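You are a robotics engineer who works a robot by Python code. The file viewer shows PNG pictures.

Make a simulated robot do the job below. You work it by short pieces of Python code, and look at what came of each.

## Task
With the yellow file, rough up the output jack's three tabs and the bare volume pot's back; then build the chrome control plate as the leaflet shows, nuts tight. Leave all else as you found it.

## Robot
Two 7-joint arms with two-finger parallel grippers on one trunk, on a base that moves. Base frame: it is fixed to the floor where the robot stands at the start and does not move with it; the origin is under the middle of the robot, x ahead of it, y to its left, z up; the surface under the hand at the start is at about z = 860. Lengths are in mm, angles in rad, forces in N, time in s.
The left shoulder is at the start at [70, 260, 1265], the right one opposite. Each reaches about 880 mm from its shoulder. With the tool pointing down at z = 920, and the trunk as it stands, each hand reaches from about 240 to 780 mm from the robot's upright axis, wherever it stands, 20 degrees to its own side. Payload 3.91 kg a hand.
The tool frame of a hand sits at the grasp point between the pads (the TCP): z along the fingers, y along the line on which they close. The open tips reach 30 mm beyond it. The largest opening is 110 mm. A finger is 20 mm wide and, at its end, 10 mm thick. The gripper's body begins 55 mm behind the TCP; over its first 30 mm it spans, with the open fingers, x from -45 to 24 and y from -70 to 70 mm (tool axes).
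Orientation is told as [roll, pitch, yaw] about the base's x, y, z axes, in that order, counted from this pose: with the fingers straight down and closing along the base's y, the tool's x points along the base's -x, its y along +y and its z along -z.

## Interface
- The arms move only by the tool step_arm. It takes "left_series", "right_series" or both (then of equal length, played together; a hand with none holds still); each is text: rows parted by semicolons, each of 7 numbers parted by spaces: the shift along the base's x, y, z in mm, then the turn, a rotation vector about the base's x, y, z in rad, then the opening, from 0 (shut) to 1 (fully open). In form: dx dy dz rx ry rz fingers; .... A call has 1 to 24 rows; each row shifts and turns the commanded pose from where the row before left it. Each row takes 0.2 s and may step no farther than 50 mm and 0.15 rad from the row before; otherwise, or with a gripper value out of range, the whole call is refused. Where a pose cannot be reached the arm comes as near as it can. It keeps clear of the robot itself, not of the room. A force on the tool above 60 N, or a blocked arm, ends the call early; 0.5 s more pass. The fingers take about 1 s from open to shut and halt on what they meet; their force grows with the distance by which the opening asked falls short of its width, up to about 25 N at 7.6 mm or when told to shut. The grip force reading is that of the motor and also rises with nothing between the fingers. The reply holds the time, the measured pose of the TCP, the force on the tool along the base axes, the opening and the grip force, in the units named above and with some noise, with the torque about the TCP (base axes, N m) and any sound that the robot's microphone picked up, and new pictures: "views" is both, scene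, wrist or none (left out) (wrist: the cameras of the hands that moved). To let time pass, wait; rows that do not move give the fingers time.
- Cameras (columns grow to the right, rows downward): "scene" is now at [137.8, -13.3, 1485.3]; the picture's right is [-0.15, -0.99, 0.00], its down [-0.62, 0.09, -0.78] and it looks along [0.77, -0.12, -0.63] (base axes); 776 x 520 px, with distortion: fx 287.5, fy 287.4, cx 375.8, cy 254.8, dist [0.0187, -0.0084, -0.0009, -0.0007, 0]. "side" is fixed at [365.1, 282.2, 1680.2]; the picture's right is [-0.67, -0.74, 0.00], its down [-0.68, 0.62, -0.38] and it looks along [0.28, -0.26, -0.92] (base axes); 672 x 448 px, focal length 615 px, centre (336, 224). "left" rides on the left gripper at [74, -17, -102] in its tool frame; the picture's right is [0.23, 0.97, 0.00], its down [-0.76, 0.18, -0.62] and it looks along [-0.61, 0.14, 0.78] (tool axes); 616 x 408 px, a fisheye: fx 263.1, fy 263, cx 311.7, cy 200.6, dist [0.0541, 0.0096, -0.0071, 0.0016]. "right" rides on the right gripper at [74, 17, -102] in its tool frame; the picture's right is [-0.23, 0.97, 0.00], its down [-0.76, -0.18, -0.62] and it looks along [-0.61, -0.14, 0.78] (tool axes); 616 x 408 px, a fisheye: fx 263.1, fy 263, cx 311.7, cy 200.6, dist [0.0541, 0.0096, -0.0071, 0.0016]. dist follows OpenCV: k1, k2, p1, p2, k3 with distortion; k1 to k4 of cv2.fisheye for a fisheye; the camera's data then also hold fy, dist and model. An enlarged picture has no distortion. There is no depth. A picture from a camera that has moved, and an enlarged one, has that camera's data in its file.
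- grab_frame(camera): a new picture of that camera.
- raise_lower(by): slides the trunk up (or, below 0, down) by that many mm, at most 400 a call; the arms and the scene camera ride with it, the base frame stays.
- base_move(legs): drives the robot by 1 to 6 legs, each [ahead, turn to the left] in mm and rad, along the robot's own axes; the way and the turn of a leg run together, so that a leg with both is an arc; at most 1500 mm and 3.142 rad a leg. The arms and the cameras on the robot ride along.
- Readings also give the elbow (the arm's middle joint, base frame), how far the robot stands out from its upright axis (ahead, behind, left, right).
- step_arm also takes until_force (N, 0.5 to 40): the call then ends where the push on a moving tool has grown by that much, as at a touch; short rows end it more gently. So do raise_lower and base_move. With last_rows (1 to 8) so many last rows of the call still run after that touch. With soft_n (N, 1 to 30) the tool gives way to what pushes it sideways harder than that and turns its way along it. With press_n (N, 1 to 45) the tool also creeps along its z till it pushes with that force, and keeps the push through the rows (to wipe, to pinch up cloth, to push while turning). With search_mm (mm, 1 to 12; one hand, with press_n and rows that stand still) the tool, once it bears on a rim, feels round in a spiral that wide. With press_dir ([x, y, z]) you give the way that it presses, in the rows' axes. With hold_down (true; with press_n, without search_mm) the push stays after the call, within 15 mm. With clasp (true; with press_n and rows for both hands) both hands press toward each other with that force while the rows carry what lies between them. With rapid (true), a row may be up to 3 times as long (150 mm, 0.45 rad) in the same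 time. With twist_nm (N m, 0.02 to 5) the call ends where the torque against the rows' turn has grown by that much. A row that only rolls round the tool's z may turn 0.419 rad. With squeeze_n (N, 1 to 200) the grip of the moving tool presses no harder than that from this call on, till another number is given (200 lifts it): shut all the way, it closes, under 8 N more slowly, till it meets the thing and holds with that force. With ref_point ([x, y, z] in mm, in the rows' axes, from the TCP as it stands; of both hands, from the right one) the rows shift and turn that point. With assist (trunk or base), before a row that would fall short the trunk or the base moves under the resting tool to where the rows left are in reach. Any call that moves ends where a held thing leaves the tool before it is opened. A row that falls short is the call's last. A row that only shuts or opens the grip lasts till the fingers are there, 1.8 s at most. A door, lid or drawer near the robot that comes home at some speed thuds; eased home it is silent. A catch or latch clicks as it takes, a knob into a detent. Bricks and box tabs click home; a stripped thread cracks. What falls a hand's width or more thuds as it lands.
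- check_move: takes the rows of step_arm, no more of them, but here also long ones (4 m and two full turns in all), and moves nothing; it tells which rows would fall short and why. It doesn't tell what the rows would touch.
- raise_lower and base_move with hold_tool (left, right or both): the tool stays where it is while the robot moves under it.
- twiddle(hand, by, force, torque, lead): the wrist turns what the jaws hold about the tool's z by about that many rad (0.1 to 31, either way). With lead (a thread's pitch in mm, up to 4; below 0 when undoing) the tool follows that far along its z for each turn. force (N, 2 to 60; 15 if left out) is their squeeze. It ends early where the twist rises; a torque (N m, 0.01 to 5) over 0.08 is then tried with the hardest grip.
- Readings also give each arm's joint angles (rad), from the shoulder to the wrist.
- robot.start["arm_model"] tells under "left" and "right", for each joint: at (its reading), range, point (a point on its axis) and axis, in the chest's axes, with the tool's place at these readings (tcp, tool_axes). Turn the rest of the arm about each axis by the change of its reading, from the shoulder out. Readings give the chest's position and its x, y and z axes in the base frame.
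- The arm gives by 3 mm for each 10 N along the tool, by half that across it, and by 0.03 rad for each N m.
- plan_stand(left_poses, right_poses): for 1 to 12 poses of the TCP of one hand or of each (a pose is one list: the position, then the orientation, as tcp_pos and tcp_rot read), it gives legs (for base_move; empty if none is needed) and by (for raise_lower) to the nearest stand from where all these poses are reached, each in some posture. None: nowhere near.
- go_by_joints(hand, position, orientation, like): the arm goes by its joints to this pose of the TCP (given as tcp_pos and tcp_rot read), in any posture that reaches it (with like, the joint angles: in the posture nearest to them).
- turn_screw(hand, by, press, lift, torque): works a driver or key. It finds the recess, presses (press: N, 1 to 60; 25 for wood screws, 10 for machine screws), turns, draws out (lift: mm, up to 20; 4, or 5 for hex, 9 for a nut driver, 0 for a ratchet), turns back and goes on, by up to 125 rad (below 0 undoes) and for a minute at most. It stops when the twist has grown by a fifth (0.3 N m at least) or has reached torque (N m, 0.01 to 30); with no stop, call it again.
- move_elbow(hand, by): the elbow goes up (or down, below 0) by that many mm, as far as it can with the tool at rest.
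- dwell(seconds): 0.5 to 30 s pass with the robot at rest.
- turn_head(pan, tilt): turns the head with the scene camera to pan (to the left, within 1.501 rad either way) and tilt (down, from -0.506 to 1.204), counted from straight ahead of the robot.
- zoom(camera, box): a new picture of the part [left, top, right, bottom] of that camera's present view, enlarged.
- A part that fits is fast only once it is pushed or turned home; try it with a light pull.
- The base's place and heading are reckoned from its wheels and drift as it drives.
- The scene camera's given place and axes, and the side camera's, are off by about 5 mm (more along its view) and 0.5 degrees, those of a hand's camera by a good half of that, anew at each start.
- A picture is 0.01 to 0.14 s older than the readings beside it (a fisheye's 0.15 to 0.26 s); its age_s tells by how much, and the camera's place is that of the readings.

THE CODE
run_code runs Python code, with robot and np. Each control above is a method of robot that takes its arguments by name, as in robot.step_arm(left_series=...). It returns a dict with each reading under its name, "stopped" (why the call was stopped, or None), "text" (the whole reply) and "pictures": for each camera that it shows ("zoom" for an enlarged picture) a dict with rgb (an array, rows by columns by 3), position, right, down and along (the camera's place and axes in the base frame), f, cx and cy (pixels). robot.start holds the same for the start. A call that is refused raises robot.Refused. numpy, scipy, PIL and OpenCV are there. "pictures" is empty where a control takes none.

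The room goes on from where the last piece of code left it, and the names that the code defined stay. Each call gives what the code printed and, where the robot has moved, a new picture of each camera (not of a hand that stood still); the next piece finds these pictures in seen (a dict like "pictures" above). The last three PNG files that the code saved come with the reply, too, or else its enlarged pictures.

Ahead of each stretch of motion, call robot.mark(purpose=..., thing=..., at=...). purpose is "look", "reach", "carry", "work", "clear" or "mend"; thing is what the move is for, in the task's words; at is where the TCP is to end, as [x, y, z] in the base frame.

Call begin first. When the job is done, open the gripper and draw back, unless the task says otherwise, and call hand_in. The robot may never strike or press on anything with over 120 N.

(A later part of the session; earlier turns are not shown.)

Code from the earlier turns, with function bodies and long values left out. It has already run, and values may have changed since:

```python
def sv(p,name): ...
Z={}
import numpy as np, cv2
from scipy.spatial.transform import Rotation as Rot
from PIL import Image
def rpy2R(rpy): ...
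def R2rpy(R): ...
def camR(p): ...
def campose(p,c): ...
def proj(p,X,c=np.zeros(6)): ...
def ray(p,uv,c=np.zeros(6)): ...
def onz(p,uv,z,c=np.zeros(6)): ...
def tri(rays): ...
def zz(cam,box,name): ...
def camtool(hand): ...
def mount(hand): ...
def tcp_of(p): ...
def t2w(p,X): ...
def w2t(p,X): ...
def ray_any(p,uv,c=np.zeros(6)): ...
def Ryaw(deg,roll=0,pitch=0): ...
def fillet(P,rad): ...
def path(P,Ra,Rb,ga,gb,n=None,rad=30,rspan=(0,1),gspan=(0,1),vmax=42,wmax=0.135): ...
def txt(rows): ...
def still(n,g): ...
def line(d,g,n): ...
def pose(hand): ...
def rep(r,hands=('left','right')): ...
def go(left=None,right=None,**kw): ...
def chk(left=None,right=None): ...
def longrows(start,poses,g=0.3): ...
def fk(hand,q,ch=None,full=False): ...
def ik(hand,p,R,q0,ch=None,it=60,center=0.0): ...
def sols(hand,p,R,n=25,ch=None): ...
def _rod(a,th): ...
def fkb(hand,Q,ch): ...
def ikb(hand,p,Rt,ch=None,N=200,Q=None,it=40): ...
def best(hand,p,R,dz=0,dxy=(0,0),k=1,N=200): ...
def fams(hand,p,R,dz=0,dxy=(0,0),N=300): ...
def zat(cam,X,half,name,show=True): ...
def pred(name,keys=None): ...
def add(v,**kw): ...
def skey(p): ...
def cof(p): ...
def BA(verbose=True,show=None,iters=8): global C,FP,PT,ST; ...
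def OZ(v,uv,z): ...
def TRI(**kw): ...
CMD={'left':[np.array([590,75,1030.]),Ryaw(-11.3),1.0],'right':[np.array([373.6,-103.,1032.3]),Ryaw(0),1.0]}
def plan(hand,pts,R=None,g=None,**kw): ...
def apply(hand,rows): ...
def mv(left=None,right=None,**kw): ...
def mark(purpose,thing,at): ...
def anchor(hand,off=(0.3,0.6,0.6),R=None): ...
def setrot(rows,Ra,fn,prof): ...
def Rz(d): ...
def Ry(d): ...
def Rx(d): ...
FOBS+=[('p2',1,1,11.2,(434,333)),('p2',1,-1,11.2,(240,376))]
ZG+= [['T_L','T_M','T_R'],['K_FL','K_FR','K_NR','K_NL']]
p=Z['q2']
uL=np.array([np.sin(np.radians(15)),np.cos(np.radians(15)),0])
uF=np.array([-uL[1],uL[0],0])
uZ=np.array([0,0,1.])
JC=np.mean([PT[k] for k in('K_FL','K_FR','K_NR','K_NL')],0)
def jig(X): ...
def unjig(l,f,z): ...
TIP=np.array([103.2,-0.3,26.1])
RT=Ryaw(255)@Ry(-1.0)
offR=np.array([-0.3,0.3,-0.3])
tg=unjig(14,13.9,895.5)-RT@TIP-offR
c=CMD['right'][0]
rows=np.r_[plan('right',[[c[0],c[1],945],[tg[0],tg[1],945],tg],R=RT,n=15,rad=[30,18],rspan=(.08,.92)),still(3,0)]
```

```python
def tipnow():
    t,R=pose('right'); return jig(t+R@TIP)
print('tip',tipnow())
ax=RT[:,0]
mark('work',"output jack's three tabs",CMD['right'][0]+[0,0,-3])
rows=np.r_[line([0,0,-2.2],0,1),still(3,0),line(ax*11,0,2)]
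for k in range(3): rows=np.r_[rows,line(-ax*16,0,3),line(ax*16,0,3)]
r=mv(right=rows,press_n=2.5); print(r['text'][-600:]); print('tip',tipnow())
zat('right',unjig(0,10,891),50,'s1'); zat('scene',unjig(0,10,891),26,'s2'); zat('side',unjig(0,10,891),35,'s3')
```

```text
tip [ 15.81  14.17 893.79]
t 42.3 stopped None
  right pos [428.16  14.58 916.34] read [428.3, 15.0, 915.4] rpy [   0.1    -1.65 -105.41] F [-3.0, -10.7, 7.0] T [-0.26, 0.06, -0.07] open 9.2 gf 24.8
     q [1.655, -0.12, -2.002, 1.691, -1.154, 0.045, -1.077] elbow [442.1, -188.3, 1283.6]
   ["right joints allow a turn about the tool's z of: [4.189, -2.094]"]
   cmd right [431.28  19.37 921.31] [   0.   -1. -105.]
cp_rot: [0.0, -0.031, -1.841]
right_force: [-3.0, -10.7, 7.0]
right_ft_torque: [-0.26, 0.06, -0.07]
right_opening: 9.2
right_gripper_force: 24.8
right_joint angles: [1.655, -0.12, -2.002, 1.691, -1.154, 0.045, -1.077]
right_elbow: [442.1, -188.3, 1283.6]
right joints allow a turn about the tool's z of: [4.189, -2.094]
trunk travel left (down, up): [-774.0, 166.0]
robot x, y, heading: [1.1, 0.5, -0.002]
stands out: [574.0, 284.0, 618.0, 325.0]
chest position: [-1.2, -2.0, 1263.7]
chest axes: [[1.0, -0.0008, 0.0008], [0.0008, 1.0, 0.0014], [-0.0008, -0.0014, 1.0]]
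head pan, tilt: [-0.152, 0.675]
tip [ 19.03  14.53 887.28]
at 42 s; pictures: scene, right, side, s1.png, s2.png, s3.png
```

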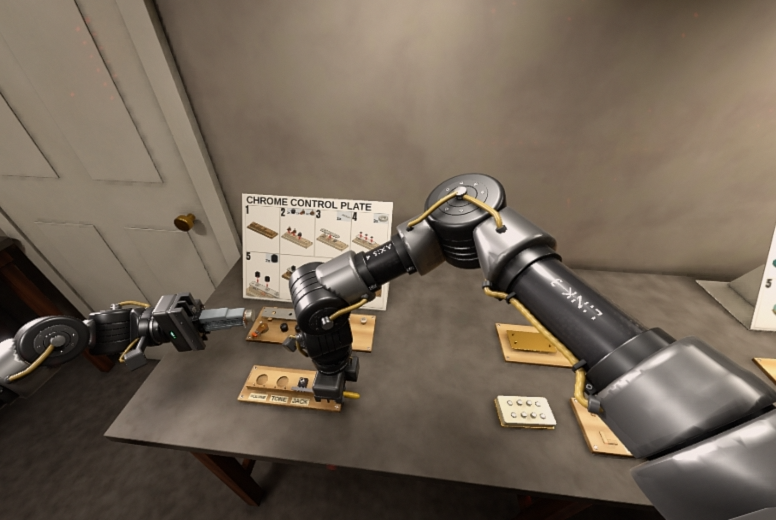

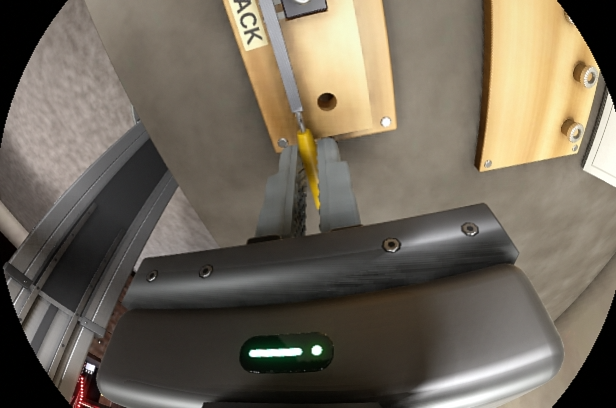

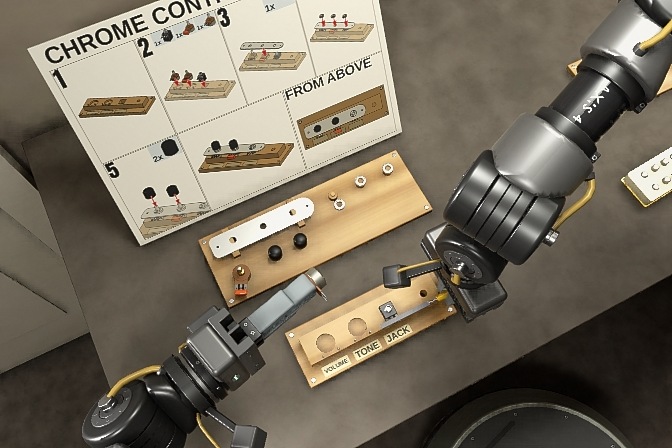

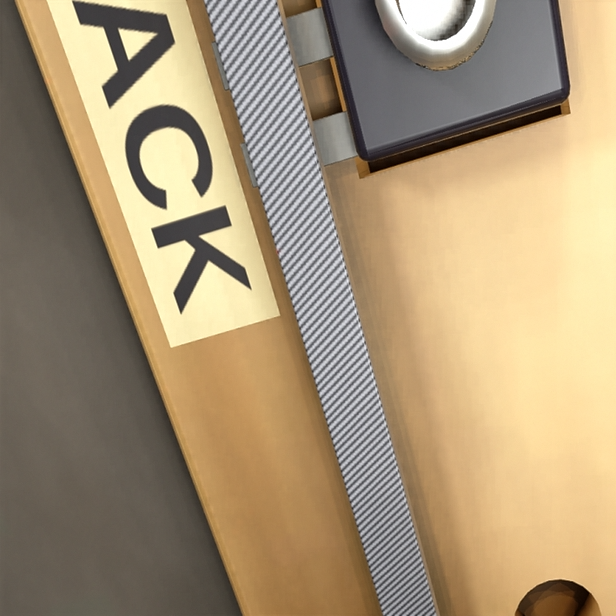

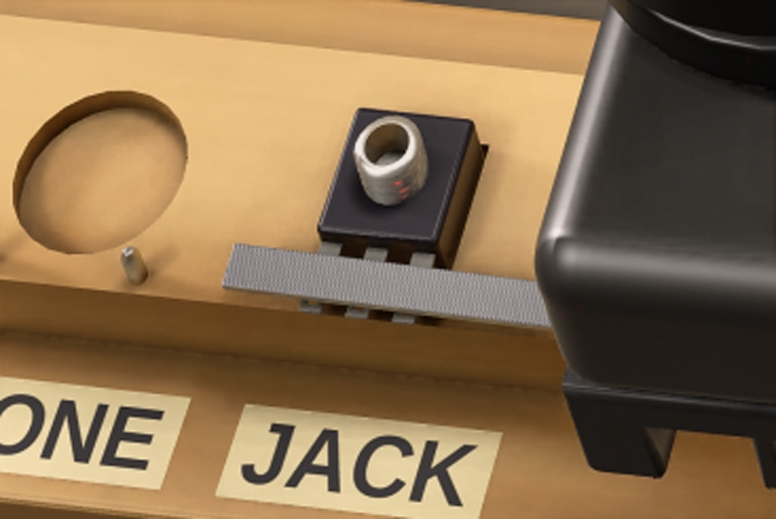

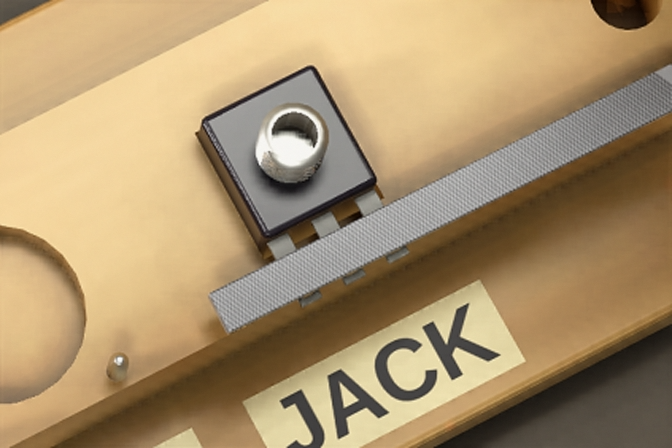

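```python
a=TRI(s2=(234,243),s3=(208,294)); b=TRI(s2=(224,288),s3=(229,333)); print(jig(a),jig(b), w2t(Z['s1'],np.array([a,b])))
a=TRI(r2=(274,241),r3=(243,275)); b=TRI(r2=(262,282),r3=(263,315)); print(jig(a),jig(b), w2t(Z['r1'],np.array([a,b])))
print('jack top',jig(TRI(s2=(386,143),s3=(296,129))),jig(TRI(r2=(401,150),r3=(304,133))))
for n,u,v in [('FL',(358,108),(201,119)),('FR',(474,119),(313,65)),('NR',(439,241),(377,187)),('NL',(318,229),(264,237))]: print(n,jig(TRI(s2=u,s3=v)))
for n,u,v in [('FL',(371,114),(209,122)),('FR',(487,126),(321,68)),('NR',(453,249),(386,186)),('NL',(332,237),(275,240))]: print(n,jig(TRI(r2=u,r3=v)))
t,R=pose('right'); print('finger front corner',jig(t+R@np.array([10,0,30])))
```

```text
[ 20.51  11.66 893.72] [ 20.26  17.41 892.21] [[104.52   2.58  19.63]
 [104.27  -3.18  21.13]]
[ 15.48  11.95 896.28] [ 15.49  17.74 895.68] [[102.83   1.92  23.62]
 [102.84  -3.87  24.22]]
jack top [  0.67  -1.15 902.31] [ -0.18  -0.36 902.04]
FL [  9.56 -10.36 892.79]
FR [ -7.89 -10.14 893.36]
NR [ -7.83   8.31 892.72]
NL [  9.67   7.92 892.64]
FL [  8.79  -9.51 892.98]
FR [ -8.65  -9.25 893.48]
NR [ -8.84   8.99 892.81]
NL [  8.6    9.03 893.04]
finger front corner [-74.25  14.89 886.07]
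at 42 s; pictures: none, as the robot has not moved
```

```python
t,R=pose('right')
mark('mend','yellow file',t+[0,0,7])
d=-uL*12+uF*9+uZ*7
rows=np.r_[line(-uL*8+uZ*3,0,1),line(-uL*4+uF*9+uZ*4,0,2),still(2,0)]
r=mv(right=rows); print('tip',tipnow())
zat('right',unjig(0,10,891),50,'t1'); zat('scene',unjig(0,10,891),20,'t2'); zat('side',unjig(0,10,891),28,'t3')
```

```text
t 43.5 stopped None
  right pos [419.25  10.55 918.84] read [418.7, 11.9, 920.1] rpy [  -0.01   -1.17 -105.27] F [-0.8, -0.6, 0.0] T [-0.02, 0.03, 0.0] open 9.2 gf 24.8
     q [1.66, -0.098, -1.986, 1.761, -1.154, 0.021, -1.035] elbow [443.5, -193.9, 1285.7]
   ["right joints allow a turn about the tool's z of: [4.014, -2.094]"]
   cmd right [419.48  10.11 928.31] [   0.   -1. -105.]
tip [ 13.07  22.39 890.63]
at 44 s; pictures: scene, right, side, t1.png, t2.png, t3.png
```

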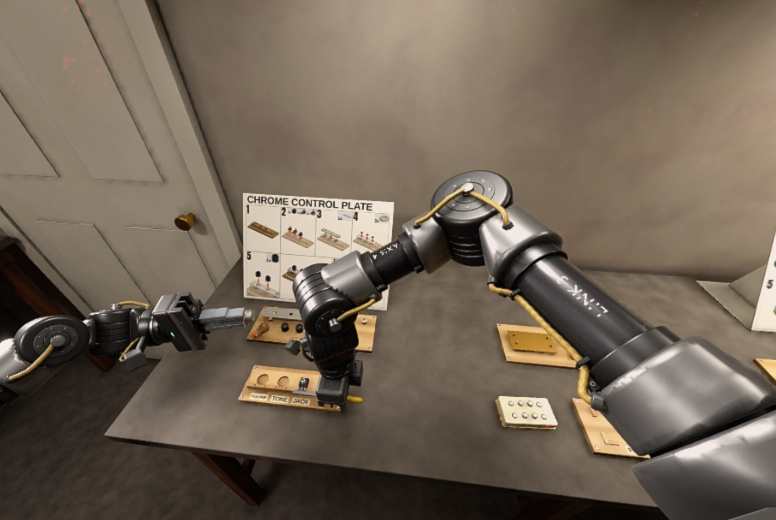

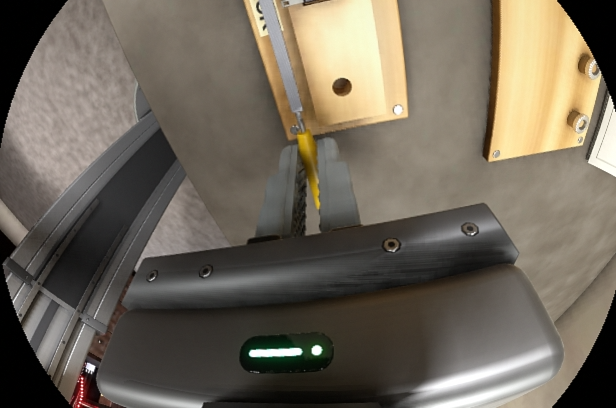

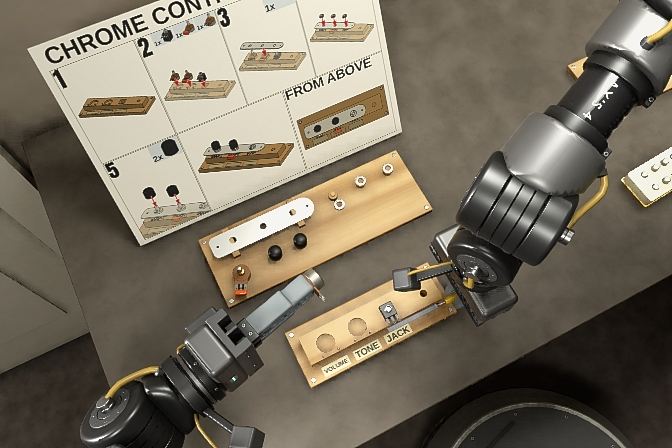

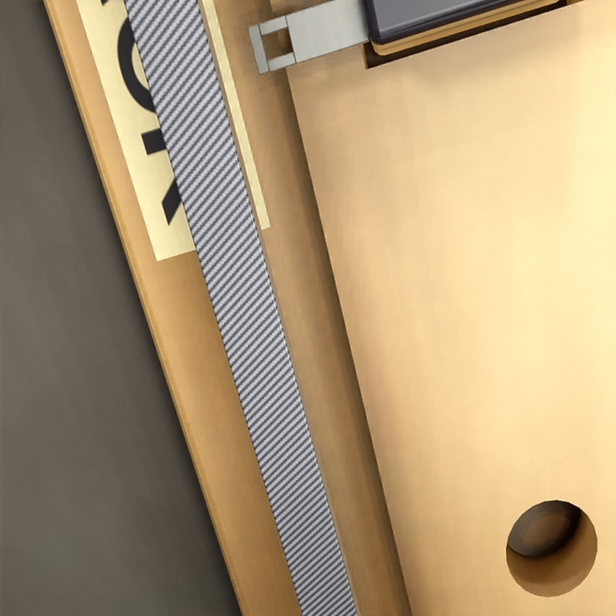

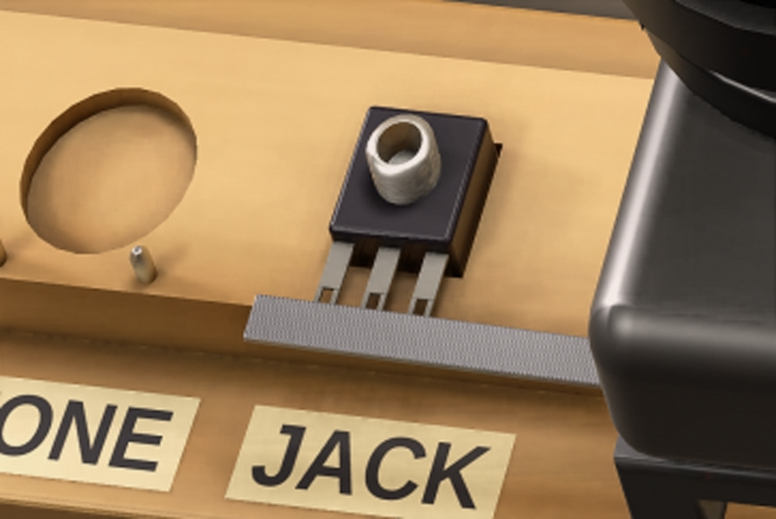

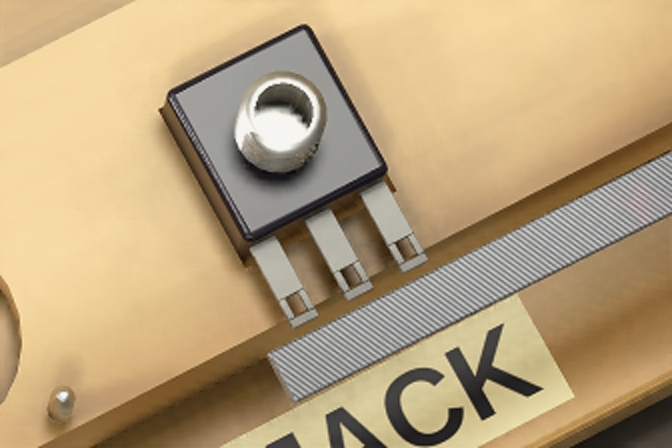

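```python
a=TRI(t2=(257,295),t3=(268,354)); b=TRI(t2=(244,340),t3=(295,401)); print(jig(a),jig(b), w2t(Z['t1'],np.array([a,b])))
for n,u,v in [('FL',(370,106),(165,95)),('FR',(488,118),(308,23)),('NR',(449,243),(388,171)),('NL',(330,232),(248,242))]: print(n,jig(TRI(t2=u,t3=v)))
zat('right',t2w(Z['t1'],[20,0,25])[0],45,'u1')
def crop(name,c,h,s):
    im=Image.fromarray(Z[name]['rgb']).crop((c[0]-h,c[1]-h,c[0]+h,c[1]+h)).resize((2*h*s,2*h*s),Image.LANCZOS); return np.array(im)
zat('side',unjig(0,14,891),12,'u2',show=False)
Image.fromarray(np.concatenate([crop('p1',(385,315),100,3),crop('t3',(335,250),100,3)],1)).save('cmp.png')
```

```text
[ 14.6   20.93 898.65] [ 14.44  26.74 898.02] [[104.57   1.14  18.06]
 [104.4   -4.66  18.69]]
FL [  9.66 -10.37 892.57]
FR [ -8.06 -10.21 893.28]
NR [ -7.88   8.21 893.02]
NL [  9.45   8.17 892.4 ]
at 44 s; pictures: u1.png, cmp.png
```

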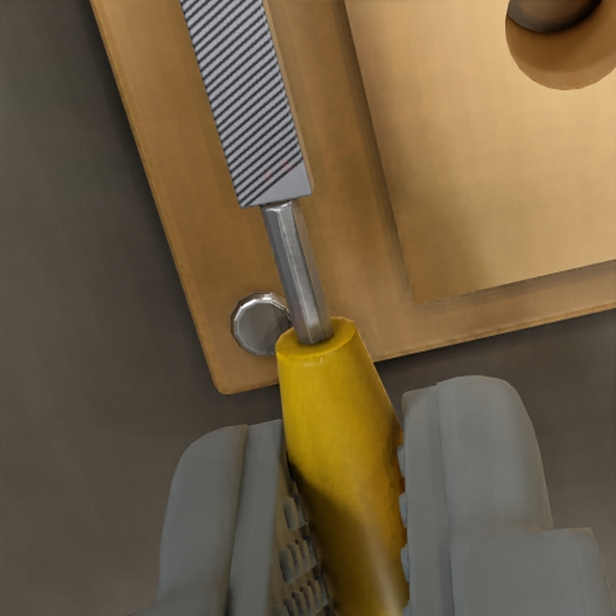

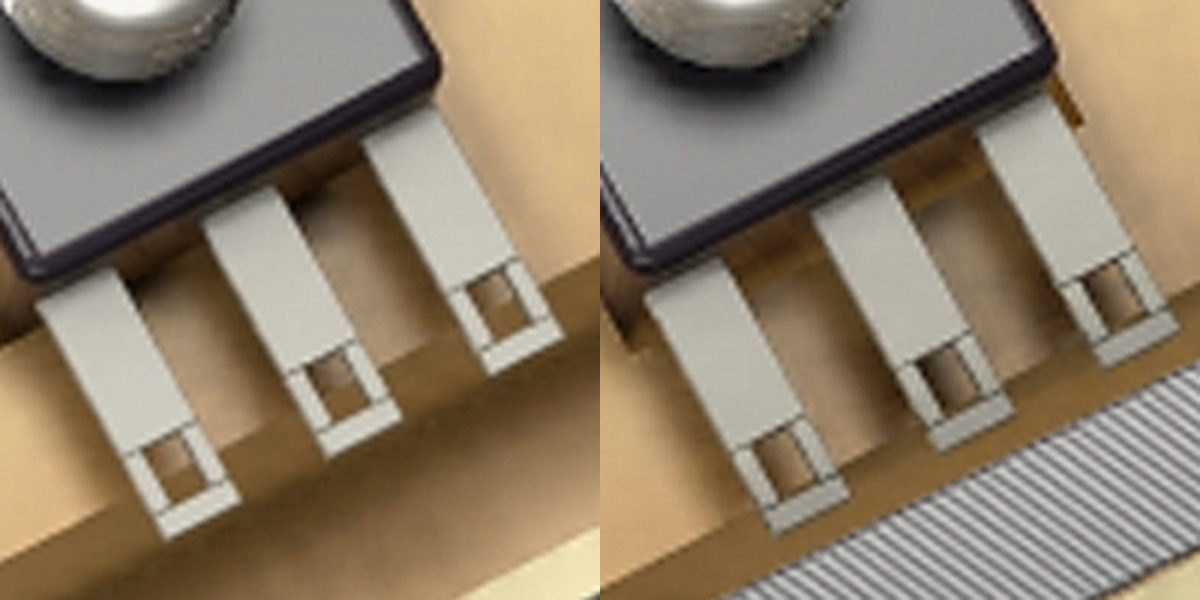

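```python
TIP=np.array([104.3,-1.0,20.9])
t,R=pose('right'); CMD['right'][0]=t.copy()
RT=Ryaw(255)@Ry(-5.0)
tg=unjig(20,13.0,894.0)-RT@TIP; print(tg,t)
mark('work',"output jack's three tabs",tg-[0,0,4])
rows=plan('right',[tg+[0,0,1],tg],R=RT,n=3,rad=1)
r=mv(right=np.r_[rows,still(2,0)]); print('tip',tipnow())
r=mv(right=line([0,0,-6],0,10),until_force=1.5); print('tip',tipnow())
r=robot.dwell(seconds=0.6); rep(r,['right']);print('tip',tipnow())
zat('scene',unjig(0,10,891),26,'v2'); zat('side',unjig(0,10,891),35,'v3')
```

```text
[431.4   15.05 923.91] [419.25  10.55 918.84]
t 44.6 stopped None
  right pos [430.25  16.38 925.23] read [430.0, 15.7, 925.7] rpy [   0.21   -4.69 -105.19] F [0.2, 0.2, -0.5] T [-0.01, -0.01, 0.01] open 9.2 gf 24.6
     q [1.679, -0.15, -1.998, 1.662, -1.196, 0.103, -1.079] elbow [439.9, -177.0, 1289.8]
   ["right joints allow a turn about the tool's z of: [4.189, -2.094]"]
   cmd right [431.4   15.05 923.91] [   0.   -5. -105.]
tip [ 21.15  14.05 895.87]
t 47.3 stopped None
  right pos [429.91  14.75 919.61] read [431.4, 15.1, 919.2] rpy [  -0.24   -4.93 -105.24] F [-0.2, 0.1, 1.1] T [0.09, -0.03, 0.05] open 9.2 gf 24.5
     q [1.667, -0.15, -2.005, 1.653, -1.19, 0.101, -1.087] elbow [440.9, -178.1, 1288.2]
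   ["right joints allow a turn about the tool's z of: [4.189, -2.094]"]
   cmd right [431.4   15.05 917.91] [   0.   -5. -105.]
tip [ 19.36  14.02 889.83]
t 48.0 stopped None
  right pos [429.92  14.64 919.57] read [431.5, 15.3, 919.2] rpy [  -0.21   -4.91 -105.21] F [0.5, 0.6, 1.6] T [0.15, -0.04, 0.03] open 9.2 gf 25.2
     q [1.667, -0.15, -2.005, 1.651, -1.19, 0.103, -1.091] elbow [439.6, -176.5, 1284.9]
tip [ 19.26  14.03 889.82]
at 48 s; pictures: scene, right, side, v2.png, v3.png
```

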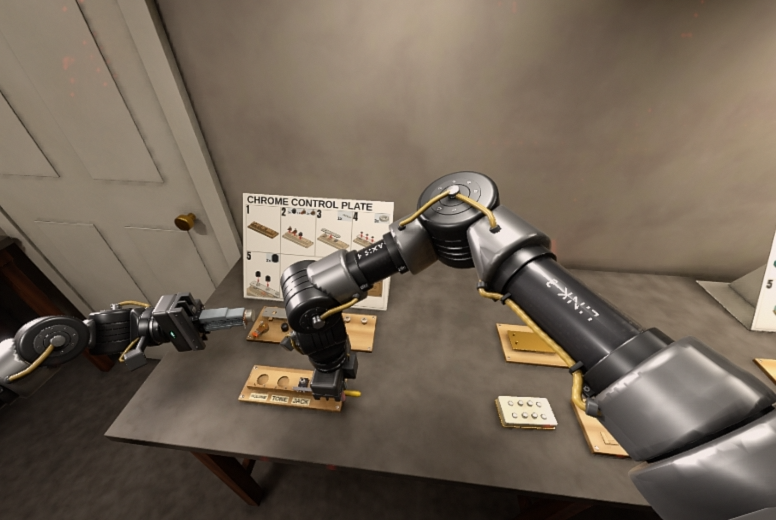

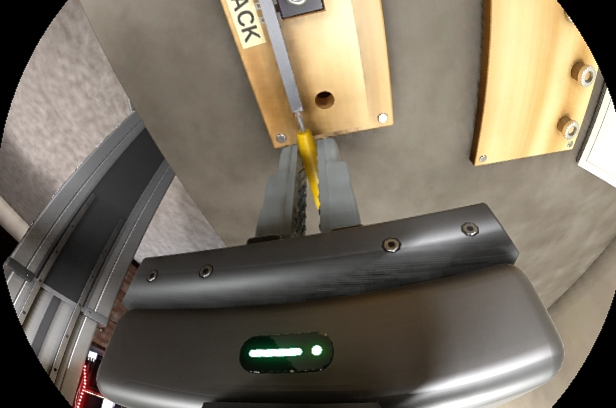

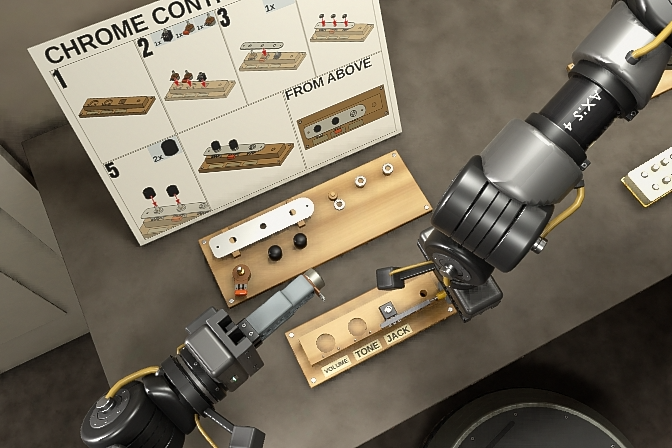

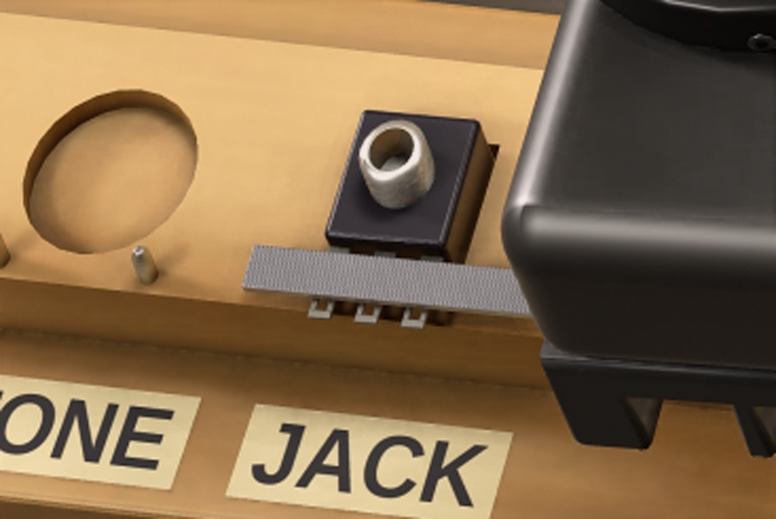

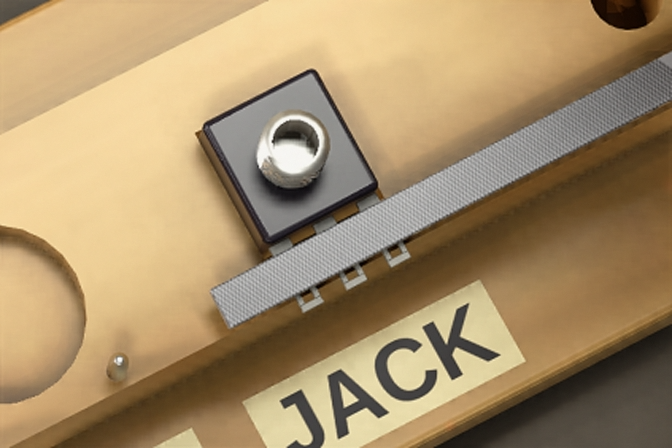

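```python
r=mv(right=np.r_[line([0,0,-1.3],0,2),still(3,0)]); print('tip',tipnow())
bl=RT@np.array([104.3,0,-5.3]); bl/=np.linalg.norm(bl); print(bl)
rows=np.r_[line(bl*9,0,2),line(-bl*16,0,4),line(bl*16,0,4),line(-bl*16,0,4),line(bl*16,0,4),line(-bl*9,0,2),still(3,0)]
r=mv(right=rows); print('tip',tipnow())
zat('scene',unjig(0,10,891),26,'w2'); zat('side',unjig(0,10,891),35,'w3');zat('right',unjig(0,10,891),50,'w1')
```

```text
t 49.0 stopped None
  right pos [430.36  15.92 919.69] read [430.1, 15.4, 919.2] rpy [  -0.15   -4.87 -105.11] F [-1.8, 0.9, 2.0] T [0.1, -0.02, 0.07] open 9.2 gf 24.9
     q [1.665, -0.152, -2.007, 1.649, -1.19, 0.103, -1.091] elbow [440.1, -175.9, 1282.9]
   ["right joints allow a turn about the tool's z of: [4.189, -2.094]"]
   cmd right [431.4   15.05 916.61] [   0.   -5. -105.]
tip [ 20.63  14.08 890.02]
[ 0.26  0.97 -0.04]
t 53.7 stopped None
  right pos [430.48  16.49 918.48] read [431.5, 15.9, 918.8] rpy [  -0.2    -5.19 -105.22] F [0.5, -0.1, -1.1] T [-0.01, -0.05, -0.01] open 9.2 gf 25.2
     q [1.662, -0.154, -2.004, 1.644, -1.197, 0.103, -1.093] elbow [438.0, -175.3, 1283.2]
   ["right joints allow a turn about the tool's z of: [4.189, -2.094]"]
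   cmd right [431.4   15.05 916.61] [   0.   -5. -105.]
tip [ 21.06  13.94 888.23]
at 54 s; pictures: scene, side, w2.png, w3.png, w1.png
```

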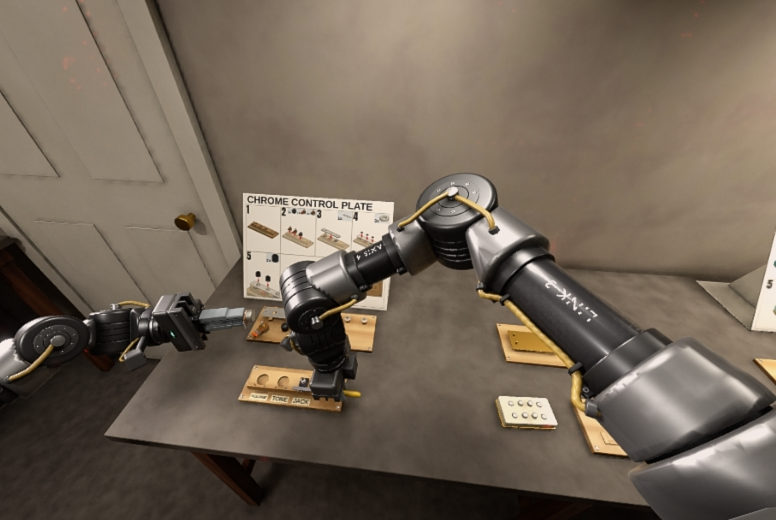

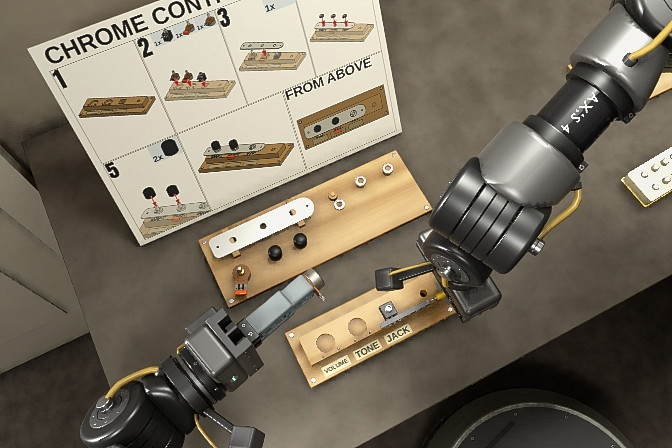

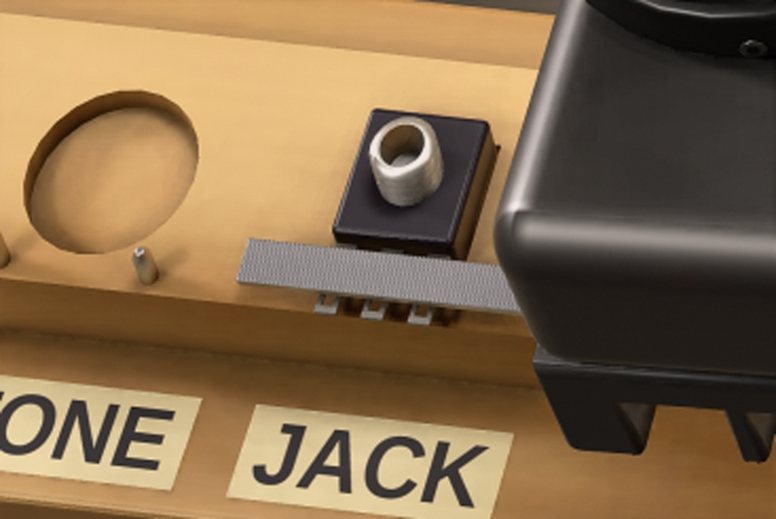

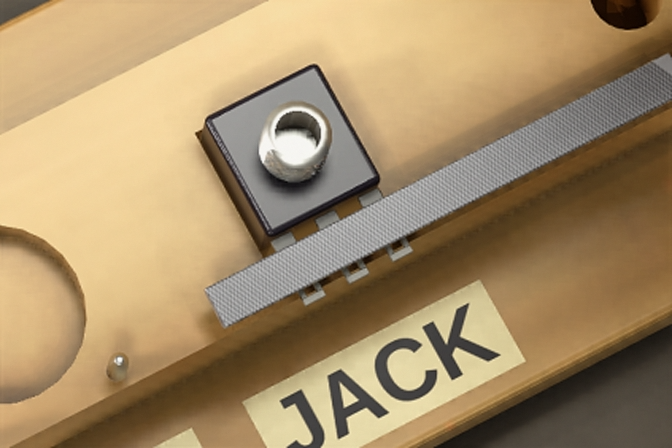

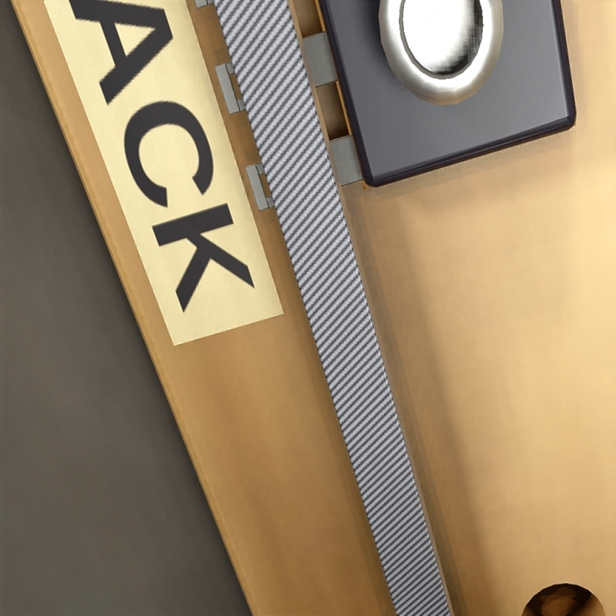

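```python
a=TRI(w2=(249,238),w3=(205,291)); b=TRI(w2=(237,282),w3=(225,327)); print(jig(a),jig(b), w2t(Z['w1'],np.array([a,b])))
mark('look',"output jack's three tabs",CMD['right'][0]+uF*10+uZ*5)
r=mv(right=np.r_[line(uZ*3+uF*3,0,1),line(uF*8+uZ*2,0,1),still(2,0)]); print('tip',tipnow())
zat('scene',unjig(0,14,891),14,'x2'); zat('side',unjig(0,14,891),22,'x3');zat('right',unjig(-5,14,891),40,'x1')
```

```text
[ 20.48  10.82 893.32] [ 20.34  16.41 892.18] [[103.27   2.1   15.87]
 [103.21  -3.49  17.04]]
t 54.6 stopped None
  right pos [420.49  19.1  923.03] read [418.7, 19.2, 922.9] rpy [  -0.18   -5.03 -105.14] F [0.6, 0.1, -0.5] T [0.03, -0.01, 0.01] open 9.2 gf 24.9
     q [1.667, -0.159, -1.988, 1.679, -1.208, 0.096, -1.052] elbow [436.5, -172.5, 1286.0]
   ["right joints allow a turn about the tool's z of: [4.014, -2.094]"]
   cmd right [420.77  17.9  921.61] [   0.   -5. -105.]
tip [ 21.08  24.39 893.08]
at 55 s; pictures: scene, right, side, x2.png, x3.png, x1.png
```

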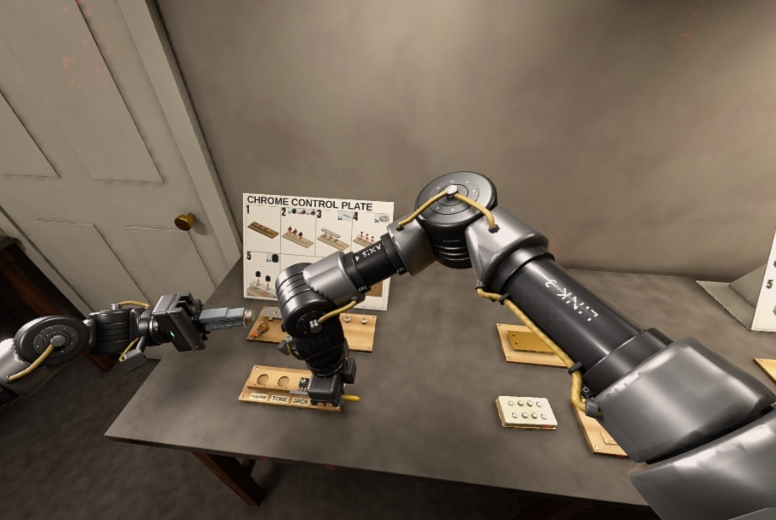

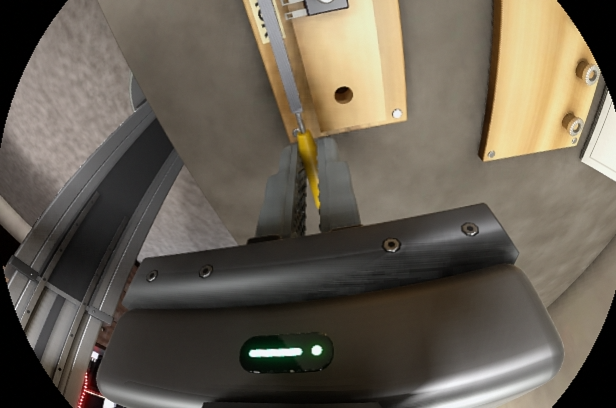

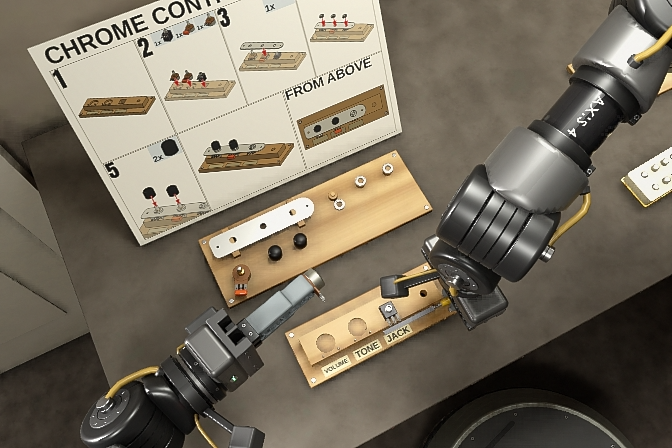

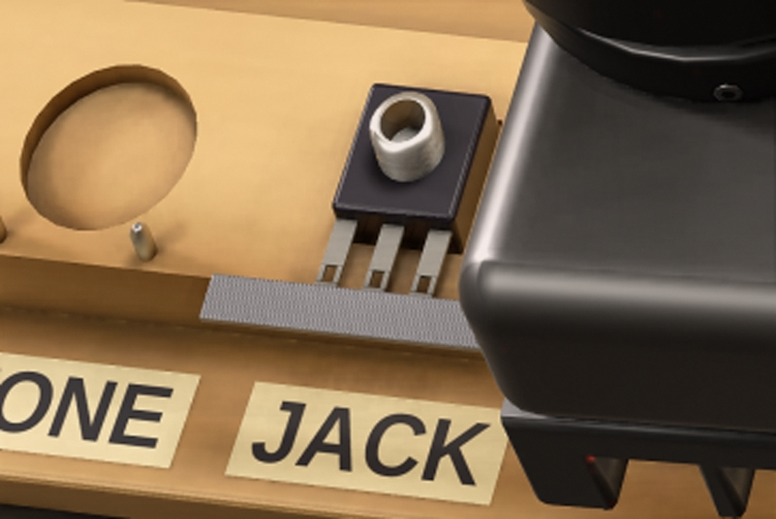

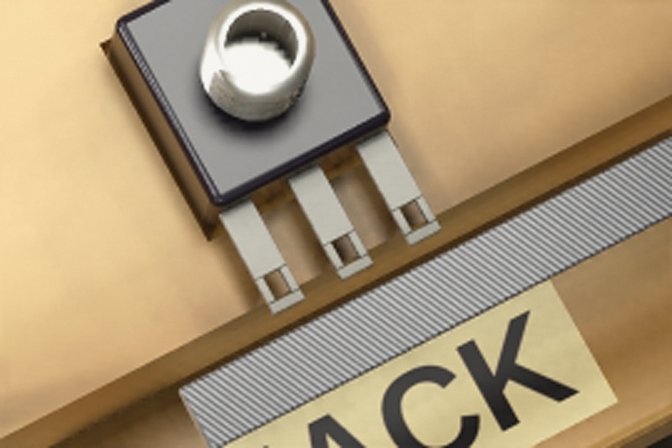

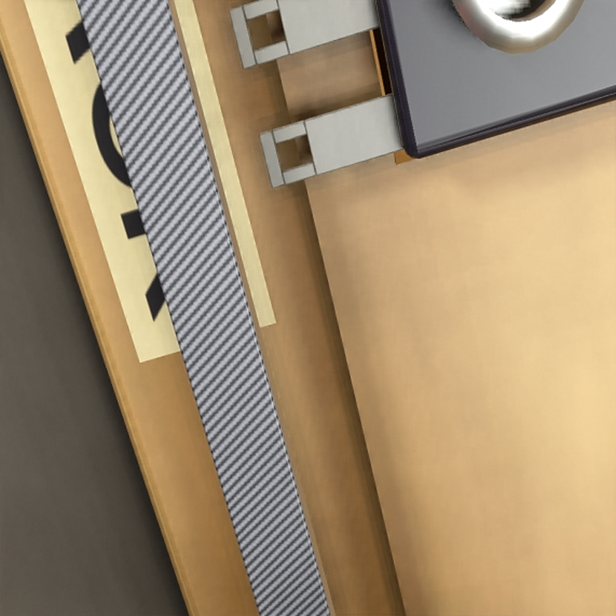

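```python
def col(name,uv,h=2): return Z[name]['rgb'][uv[1]-h:uv[1]+h+1,uv[0]-h:uv[0]+h+1].reshape(-1,3).mean(0).round()
for nm,pts in [('p1',dict(L=(321,333),M=(375,303),R=(430,275),Lend=(350,385),Mend=(404,357),Rend=(458,329),wood=(520,170),top=(390,220),label=(545,385))),
               ('t3',dict(L=(274,263),M=(328,235),R=(383,207),Lend=(304,319),Mend=(358,291),Rend=(412,263),wood=(480,100),top=(345,150),label=(520,315))),
               ('x3',dict(L=(250,238),M=(318,202),R=(386,166),Lend=(286,304),Mend=(354,268),Rend=(422,232),wood=(520,60),top=(340,95),label=(560,310)))]:
    print(nm,{k:col(nm,v,1 if 'end' in k else 3).tolist() for k,v in pts.items()})
Image.fromarray(np.concatenate([crop('x1',(320,110),100,3),crop('t1',(320,100),100,3)],1)).save('cmp.png')
Image.fromarray(np.concatenate([crop('m2',(350,360),100,3),crop('x2',(385,250),100,3)],1)).save('cmp2.png')
```

```text
p1 {'L': [201.0, 199.0, 187.0], 'M': [195.0, 193.0, 182.0], 'R': [197.0, 195.0, 183.0], 'Lend': [205.0, 203.0, 192.0], 'Mend': [203.0, 202.0, 190.0], 'Rend': [201.0, 199.0, 188.0], 'wood': [234.0, 204.0, 150.0], 'top': [157.0, 157.0, 153.0], 'label': [243.0, 231.0, 187.0]}
t3 {'L': [186.0, 184.0, 172.0], 'M': [183.0, 181.0, 170.0], 'R': [188.0, 186.0, 174.0], 'Lend': [159.0, 157.0, 146.0], 'Mend': [155.0, 153.0, 143.0], 'Rend': [159.0, 156.0, 146.0], 'wood': [233.0, 203.0, 150.0], 'top': [153.0, 152.0, 149.0], 'label': [212.0, 199.0, 153.0]}
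x3 {'L': [194.0, 192.0, 180.0], 'M': [190.0, 187.0, 176.0], 'R': [191.0, 189.0, 177.0], 'Lend': [174.0, 171.0, 158.0], 'Mend': [172.0, 169.0, 157.0], 'Rend': [166.0, 164.0, 153.0], 'wood': [212.0, 178.0, 129.0], 'top': [154.0, 153.0, 150.0], 'label': [201.0, 187.0, 141.0]}
at 55 s; pictures: cmp.png, cmp2.png
```

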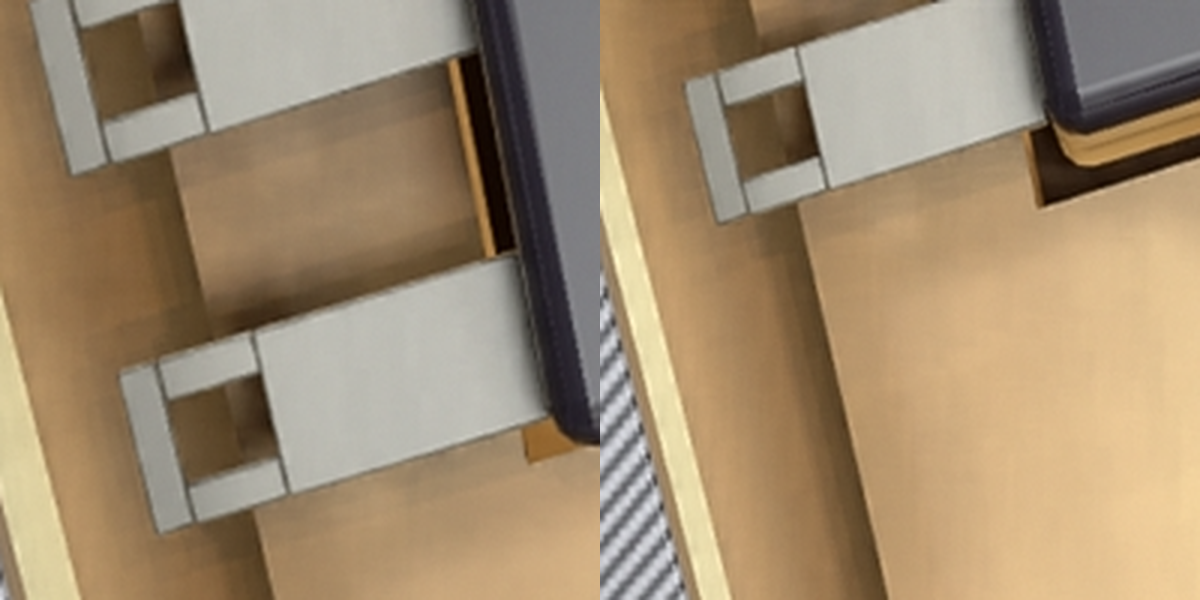

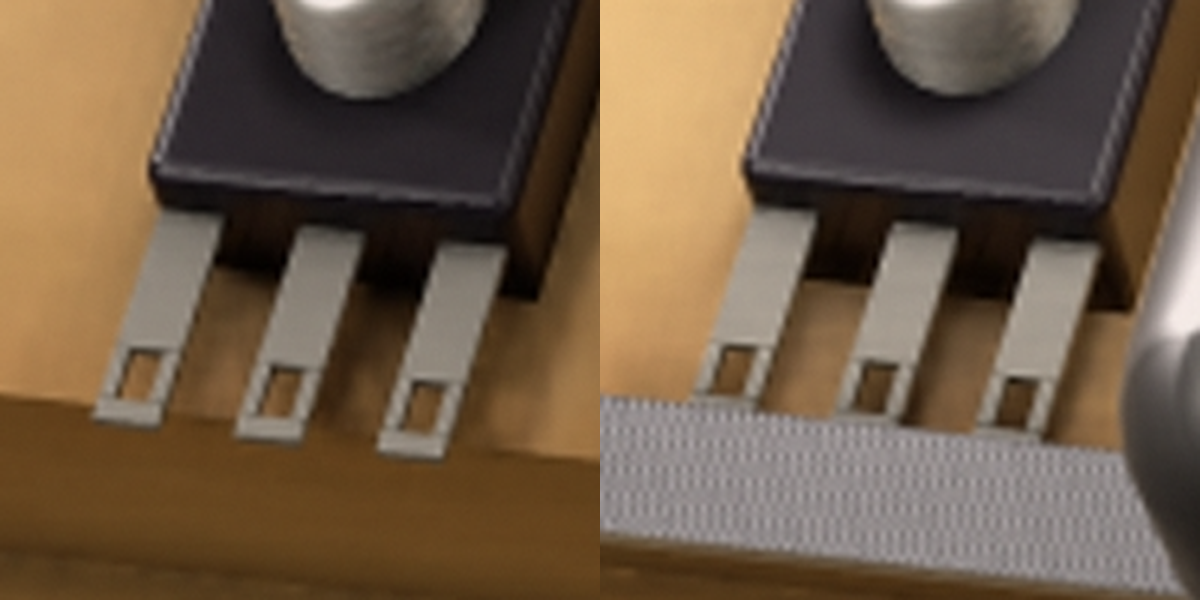

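```python
tl,Rl=pose('left'); BK=tl+Rl@np.array([0.3,0,43.3]); print('back',BK,Rl[:,2])
RP=Rx(90)@Ryaw(180)@Ry(-4.2)
def bladept(x): return np.array([x,-0.3,26.4-0.0727*x])
tg=BK+[0,-8,0]-RP@bladept(58); print(tg)
c=CMD['right'][0]
rows=plan('right',[[c[0],c[1]-5,975],[tg[0],tg[1]-60,tg[2]],tg],R=RP,n=19,rad=[40,45],rspan=(.08,.85))
t,R=CMD['right'][0].copy(),CMD['right'][1].copy()
for w in rows:
    t=t+w[:3];R=Rot.from_rotvec(w[3:6]).as_matrix()@R; print(t.round(),(t+R@bladept(103)).round(),(t+R@np.array([0,70,-55])).round(),(t+R@np.array([0,-70,-55])).round(),round(np.linalg.norm(w[3:6]),3))
rows=np.r_[rows,still(3,0)]; chk(right=rows)
```

```text
back [ 520.16  163.15 1060.41] [-0. -1. -0.]
[ 463.94  128.78 1060.11]
[421.  17. 926.] [447. 115. 898.] [490.   4. 981.] [354.  40. 981.] 0.0
[421.  17. 932.] [448. 115. 907.] [490.   0. 985.] [356.  39. 989.] 0.041
[421.  16. 941.] [452. 114. 920.] [492.  -7. 989.] [ 360.   38. 1002.] 0.098
[421.  16. 951.] [457. 113. 936.] [494. -15. 992.] [ 366.   36. 1017.] 0.115
[423.  17. 962.] [465. 113. 953.] [495. -23. 996.] [ 373.   35. 1034.] 0.13
[425.  19. 975.] [474. 112. 972.] [496. -28. 999.] [ 382.   33. 1051.] 0.144
[429.  24. 988.] [485. 112. 990.] [ 497.  -32. 1001.] [ 393.   33. 1069.] 0.154
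[ 434.   30. 1000.] [ 497.  113. 1007.] [ 498.  -32. 1002.] [ 405.   32. 1085.] 0.161
[ 440.   37. 1012.] [ 511.  114. 1022.] [ 498.  -29. 1001.] [ 418.   33. 1099.] 0.164
[ 446.   45. 1024.] [ 524.  114. 1036.] [ 497.  -24. 1001.] [ 431.   33. 1111.] 0.163
[ 452.   54. 1036.] [ 536.  115. 1048.] [ 494.  -16. 1001.] [ 443.   33. 1122.] 0.159
[ 456.   65. 1045.] [ 546.  117. 1057.] [ 491.   -4. 1001.] [ 452.   35. 1129.] 0.151
[ 460.   76. 1052.] [ 554.  121. 1062.] [486.  10. 999.] [ 459.   39. 1133.] 0.14
[ 462.   88. 1057.] [ 560.  126. 1063.] [480.  25. 997.] [ 464.   45. 1134.] 0.126
[ 463.  100. 1059.] [ 563.  132. 1063.] [474.  40. 994.] [ 466.   50. 1133.] 0.109
[ 464.  110. 1060.] [ 565.  137. 1061.] [469.  54. 991.] [ 468.   56. 1131.] 0.092
[ 464.  118. 1060.] [ 565.  144. 1060.] [468.  63. 990.] [ 468.   63. 1130.] 0.012
[ 464.  124. 1060.] [ 565.  151. 1060.] [468.  70. 990.] [ 468.   70. 1130.] 0.0
[ 464.  129. 1060.] [ 565.  155. 1060.] [468.  74. 990.] [ 468.   74. 1130.] 0.0
every row is in reach
at 55 s; pictures: scene, side
```

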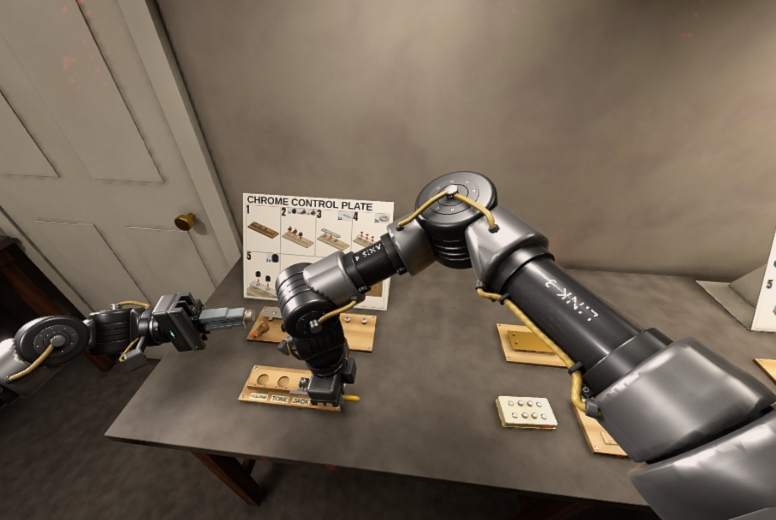

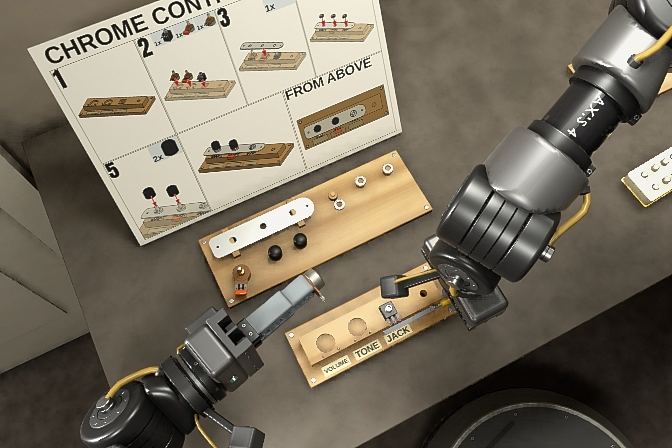

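```python
rows=plan('right',[[c[0],c[1]-5,975],[tg[0],tg[1]-60,tg[2]],tg],R=RP,n=21,rad=[40,45],rspan=(.08,.9))
print(np.linalg.norm(rows[:,3:6],axis=1).max())
mark('carry','yellow file',tg)
r=mv(right=np.r_[rows,still(3,0)])
zat('right',BK,45,'y1'); zat('scene',BK+[-15,0,0],40,'y2'); zat('side',BK+[-10,0,0],60,'y3')
```

```text
0.13949499448636513
t 59.5 stopped None
  right pos [ 462.37  129.23 1060.58] read [462.7, 130.9, 1061.3] rpy [ -90.13   -0.12 -175.98] F [-0.3, -0.7, 0.2] T [-0.02, -0.03, 0.02] open 9.2 gf 24.9
     q [0.951, 0.319, -1.293, 1.723, -0.307, 0.236, -0.583] elbow [373.0, -351.2, 1057.3]
   ["right joints allow a turn about the tool's z of: [3.84, -2.793]"]
   cmd right [ 463.94  128.78 1060.11] [ -90.     0.  -175.8]
at 60 s; pictures: scene, right, side, y1.png, y2.png, y3.png
```

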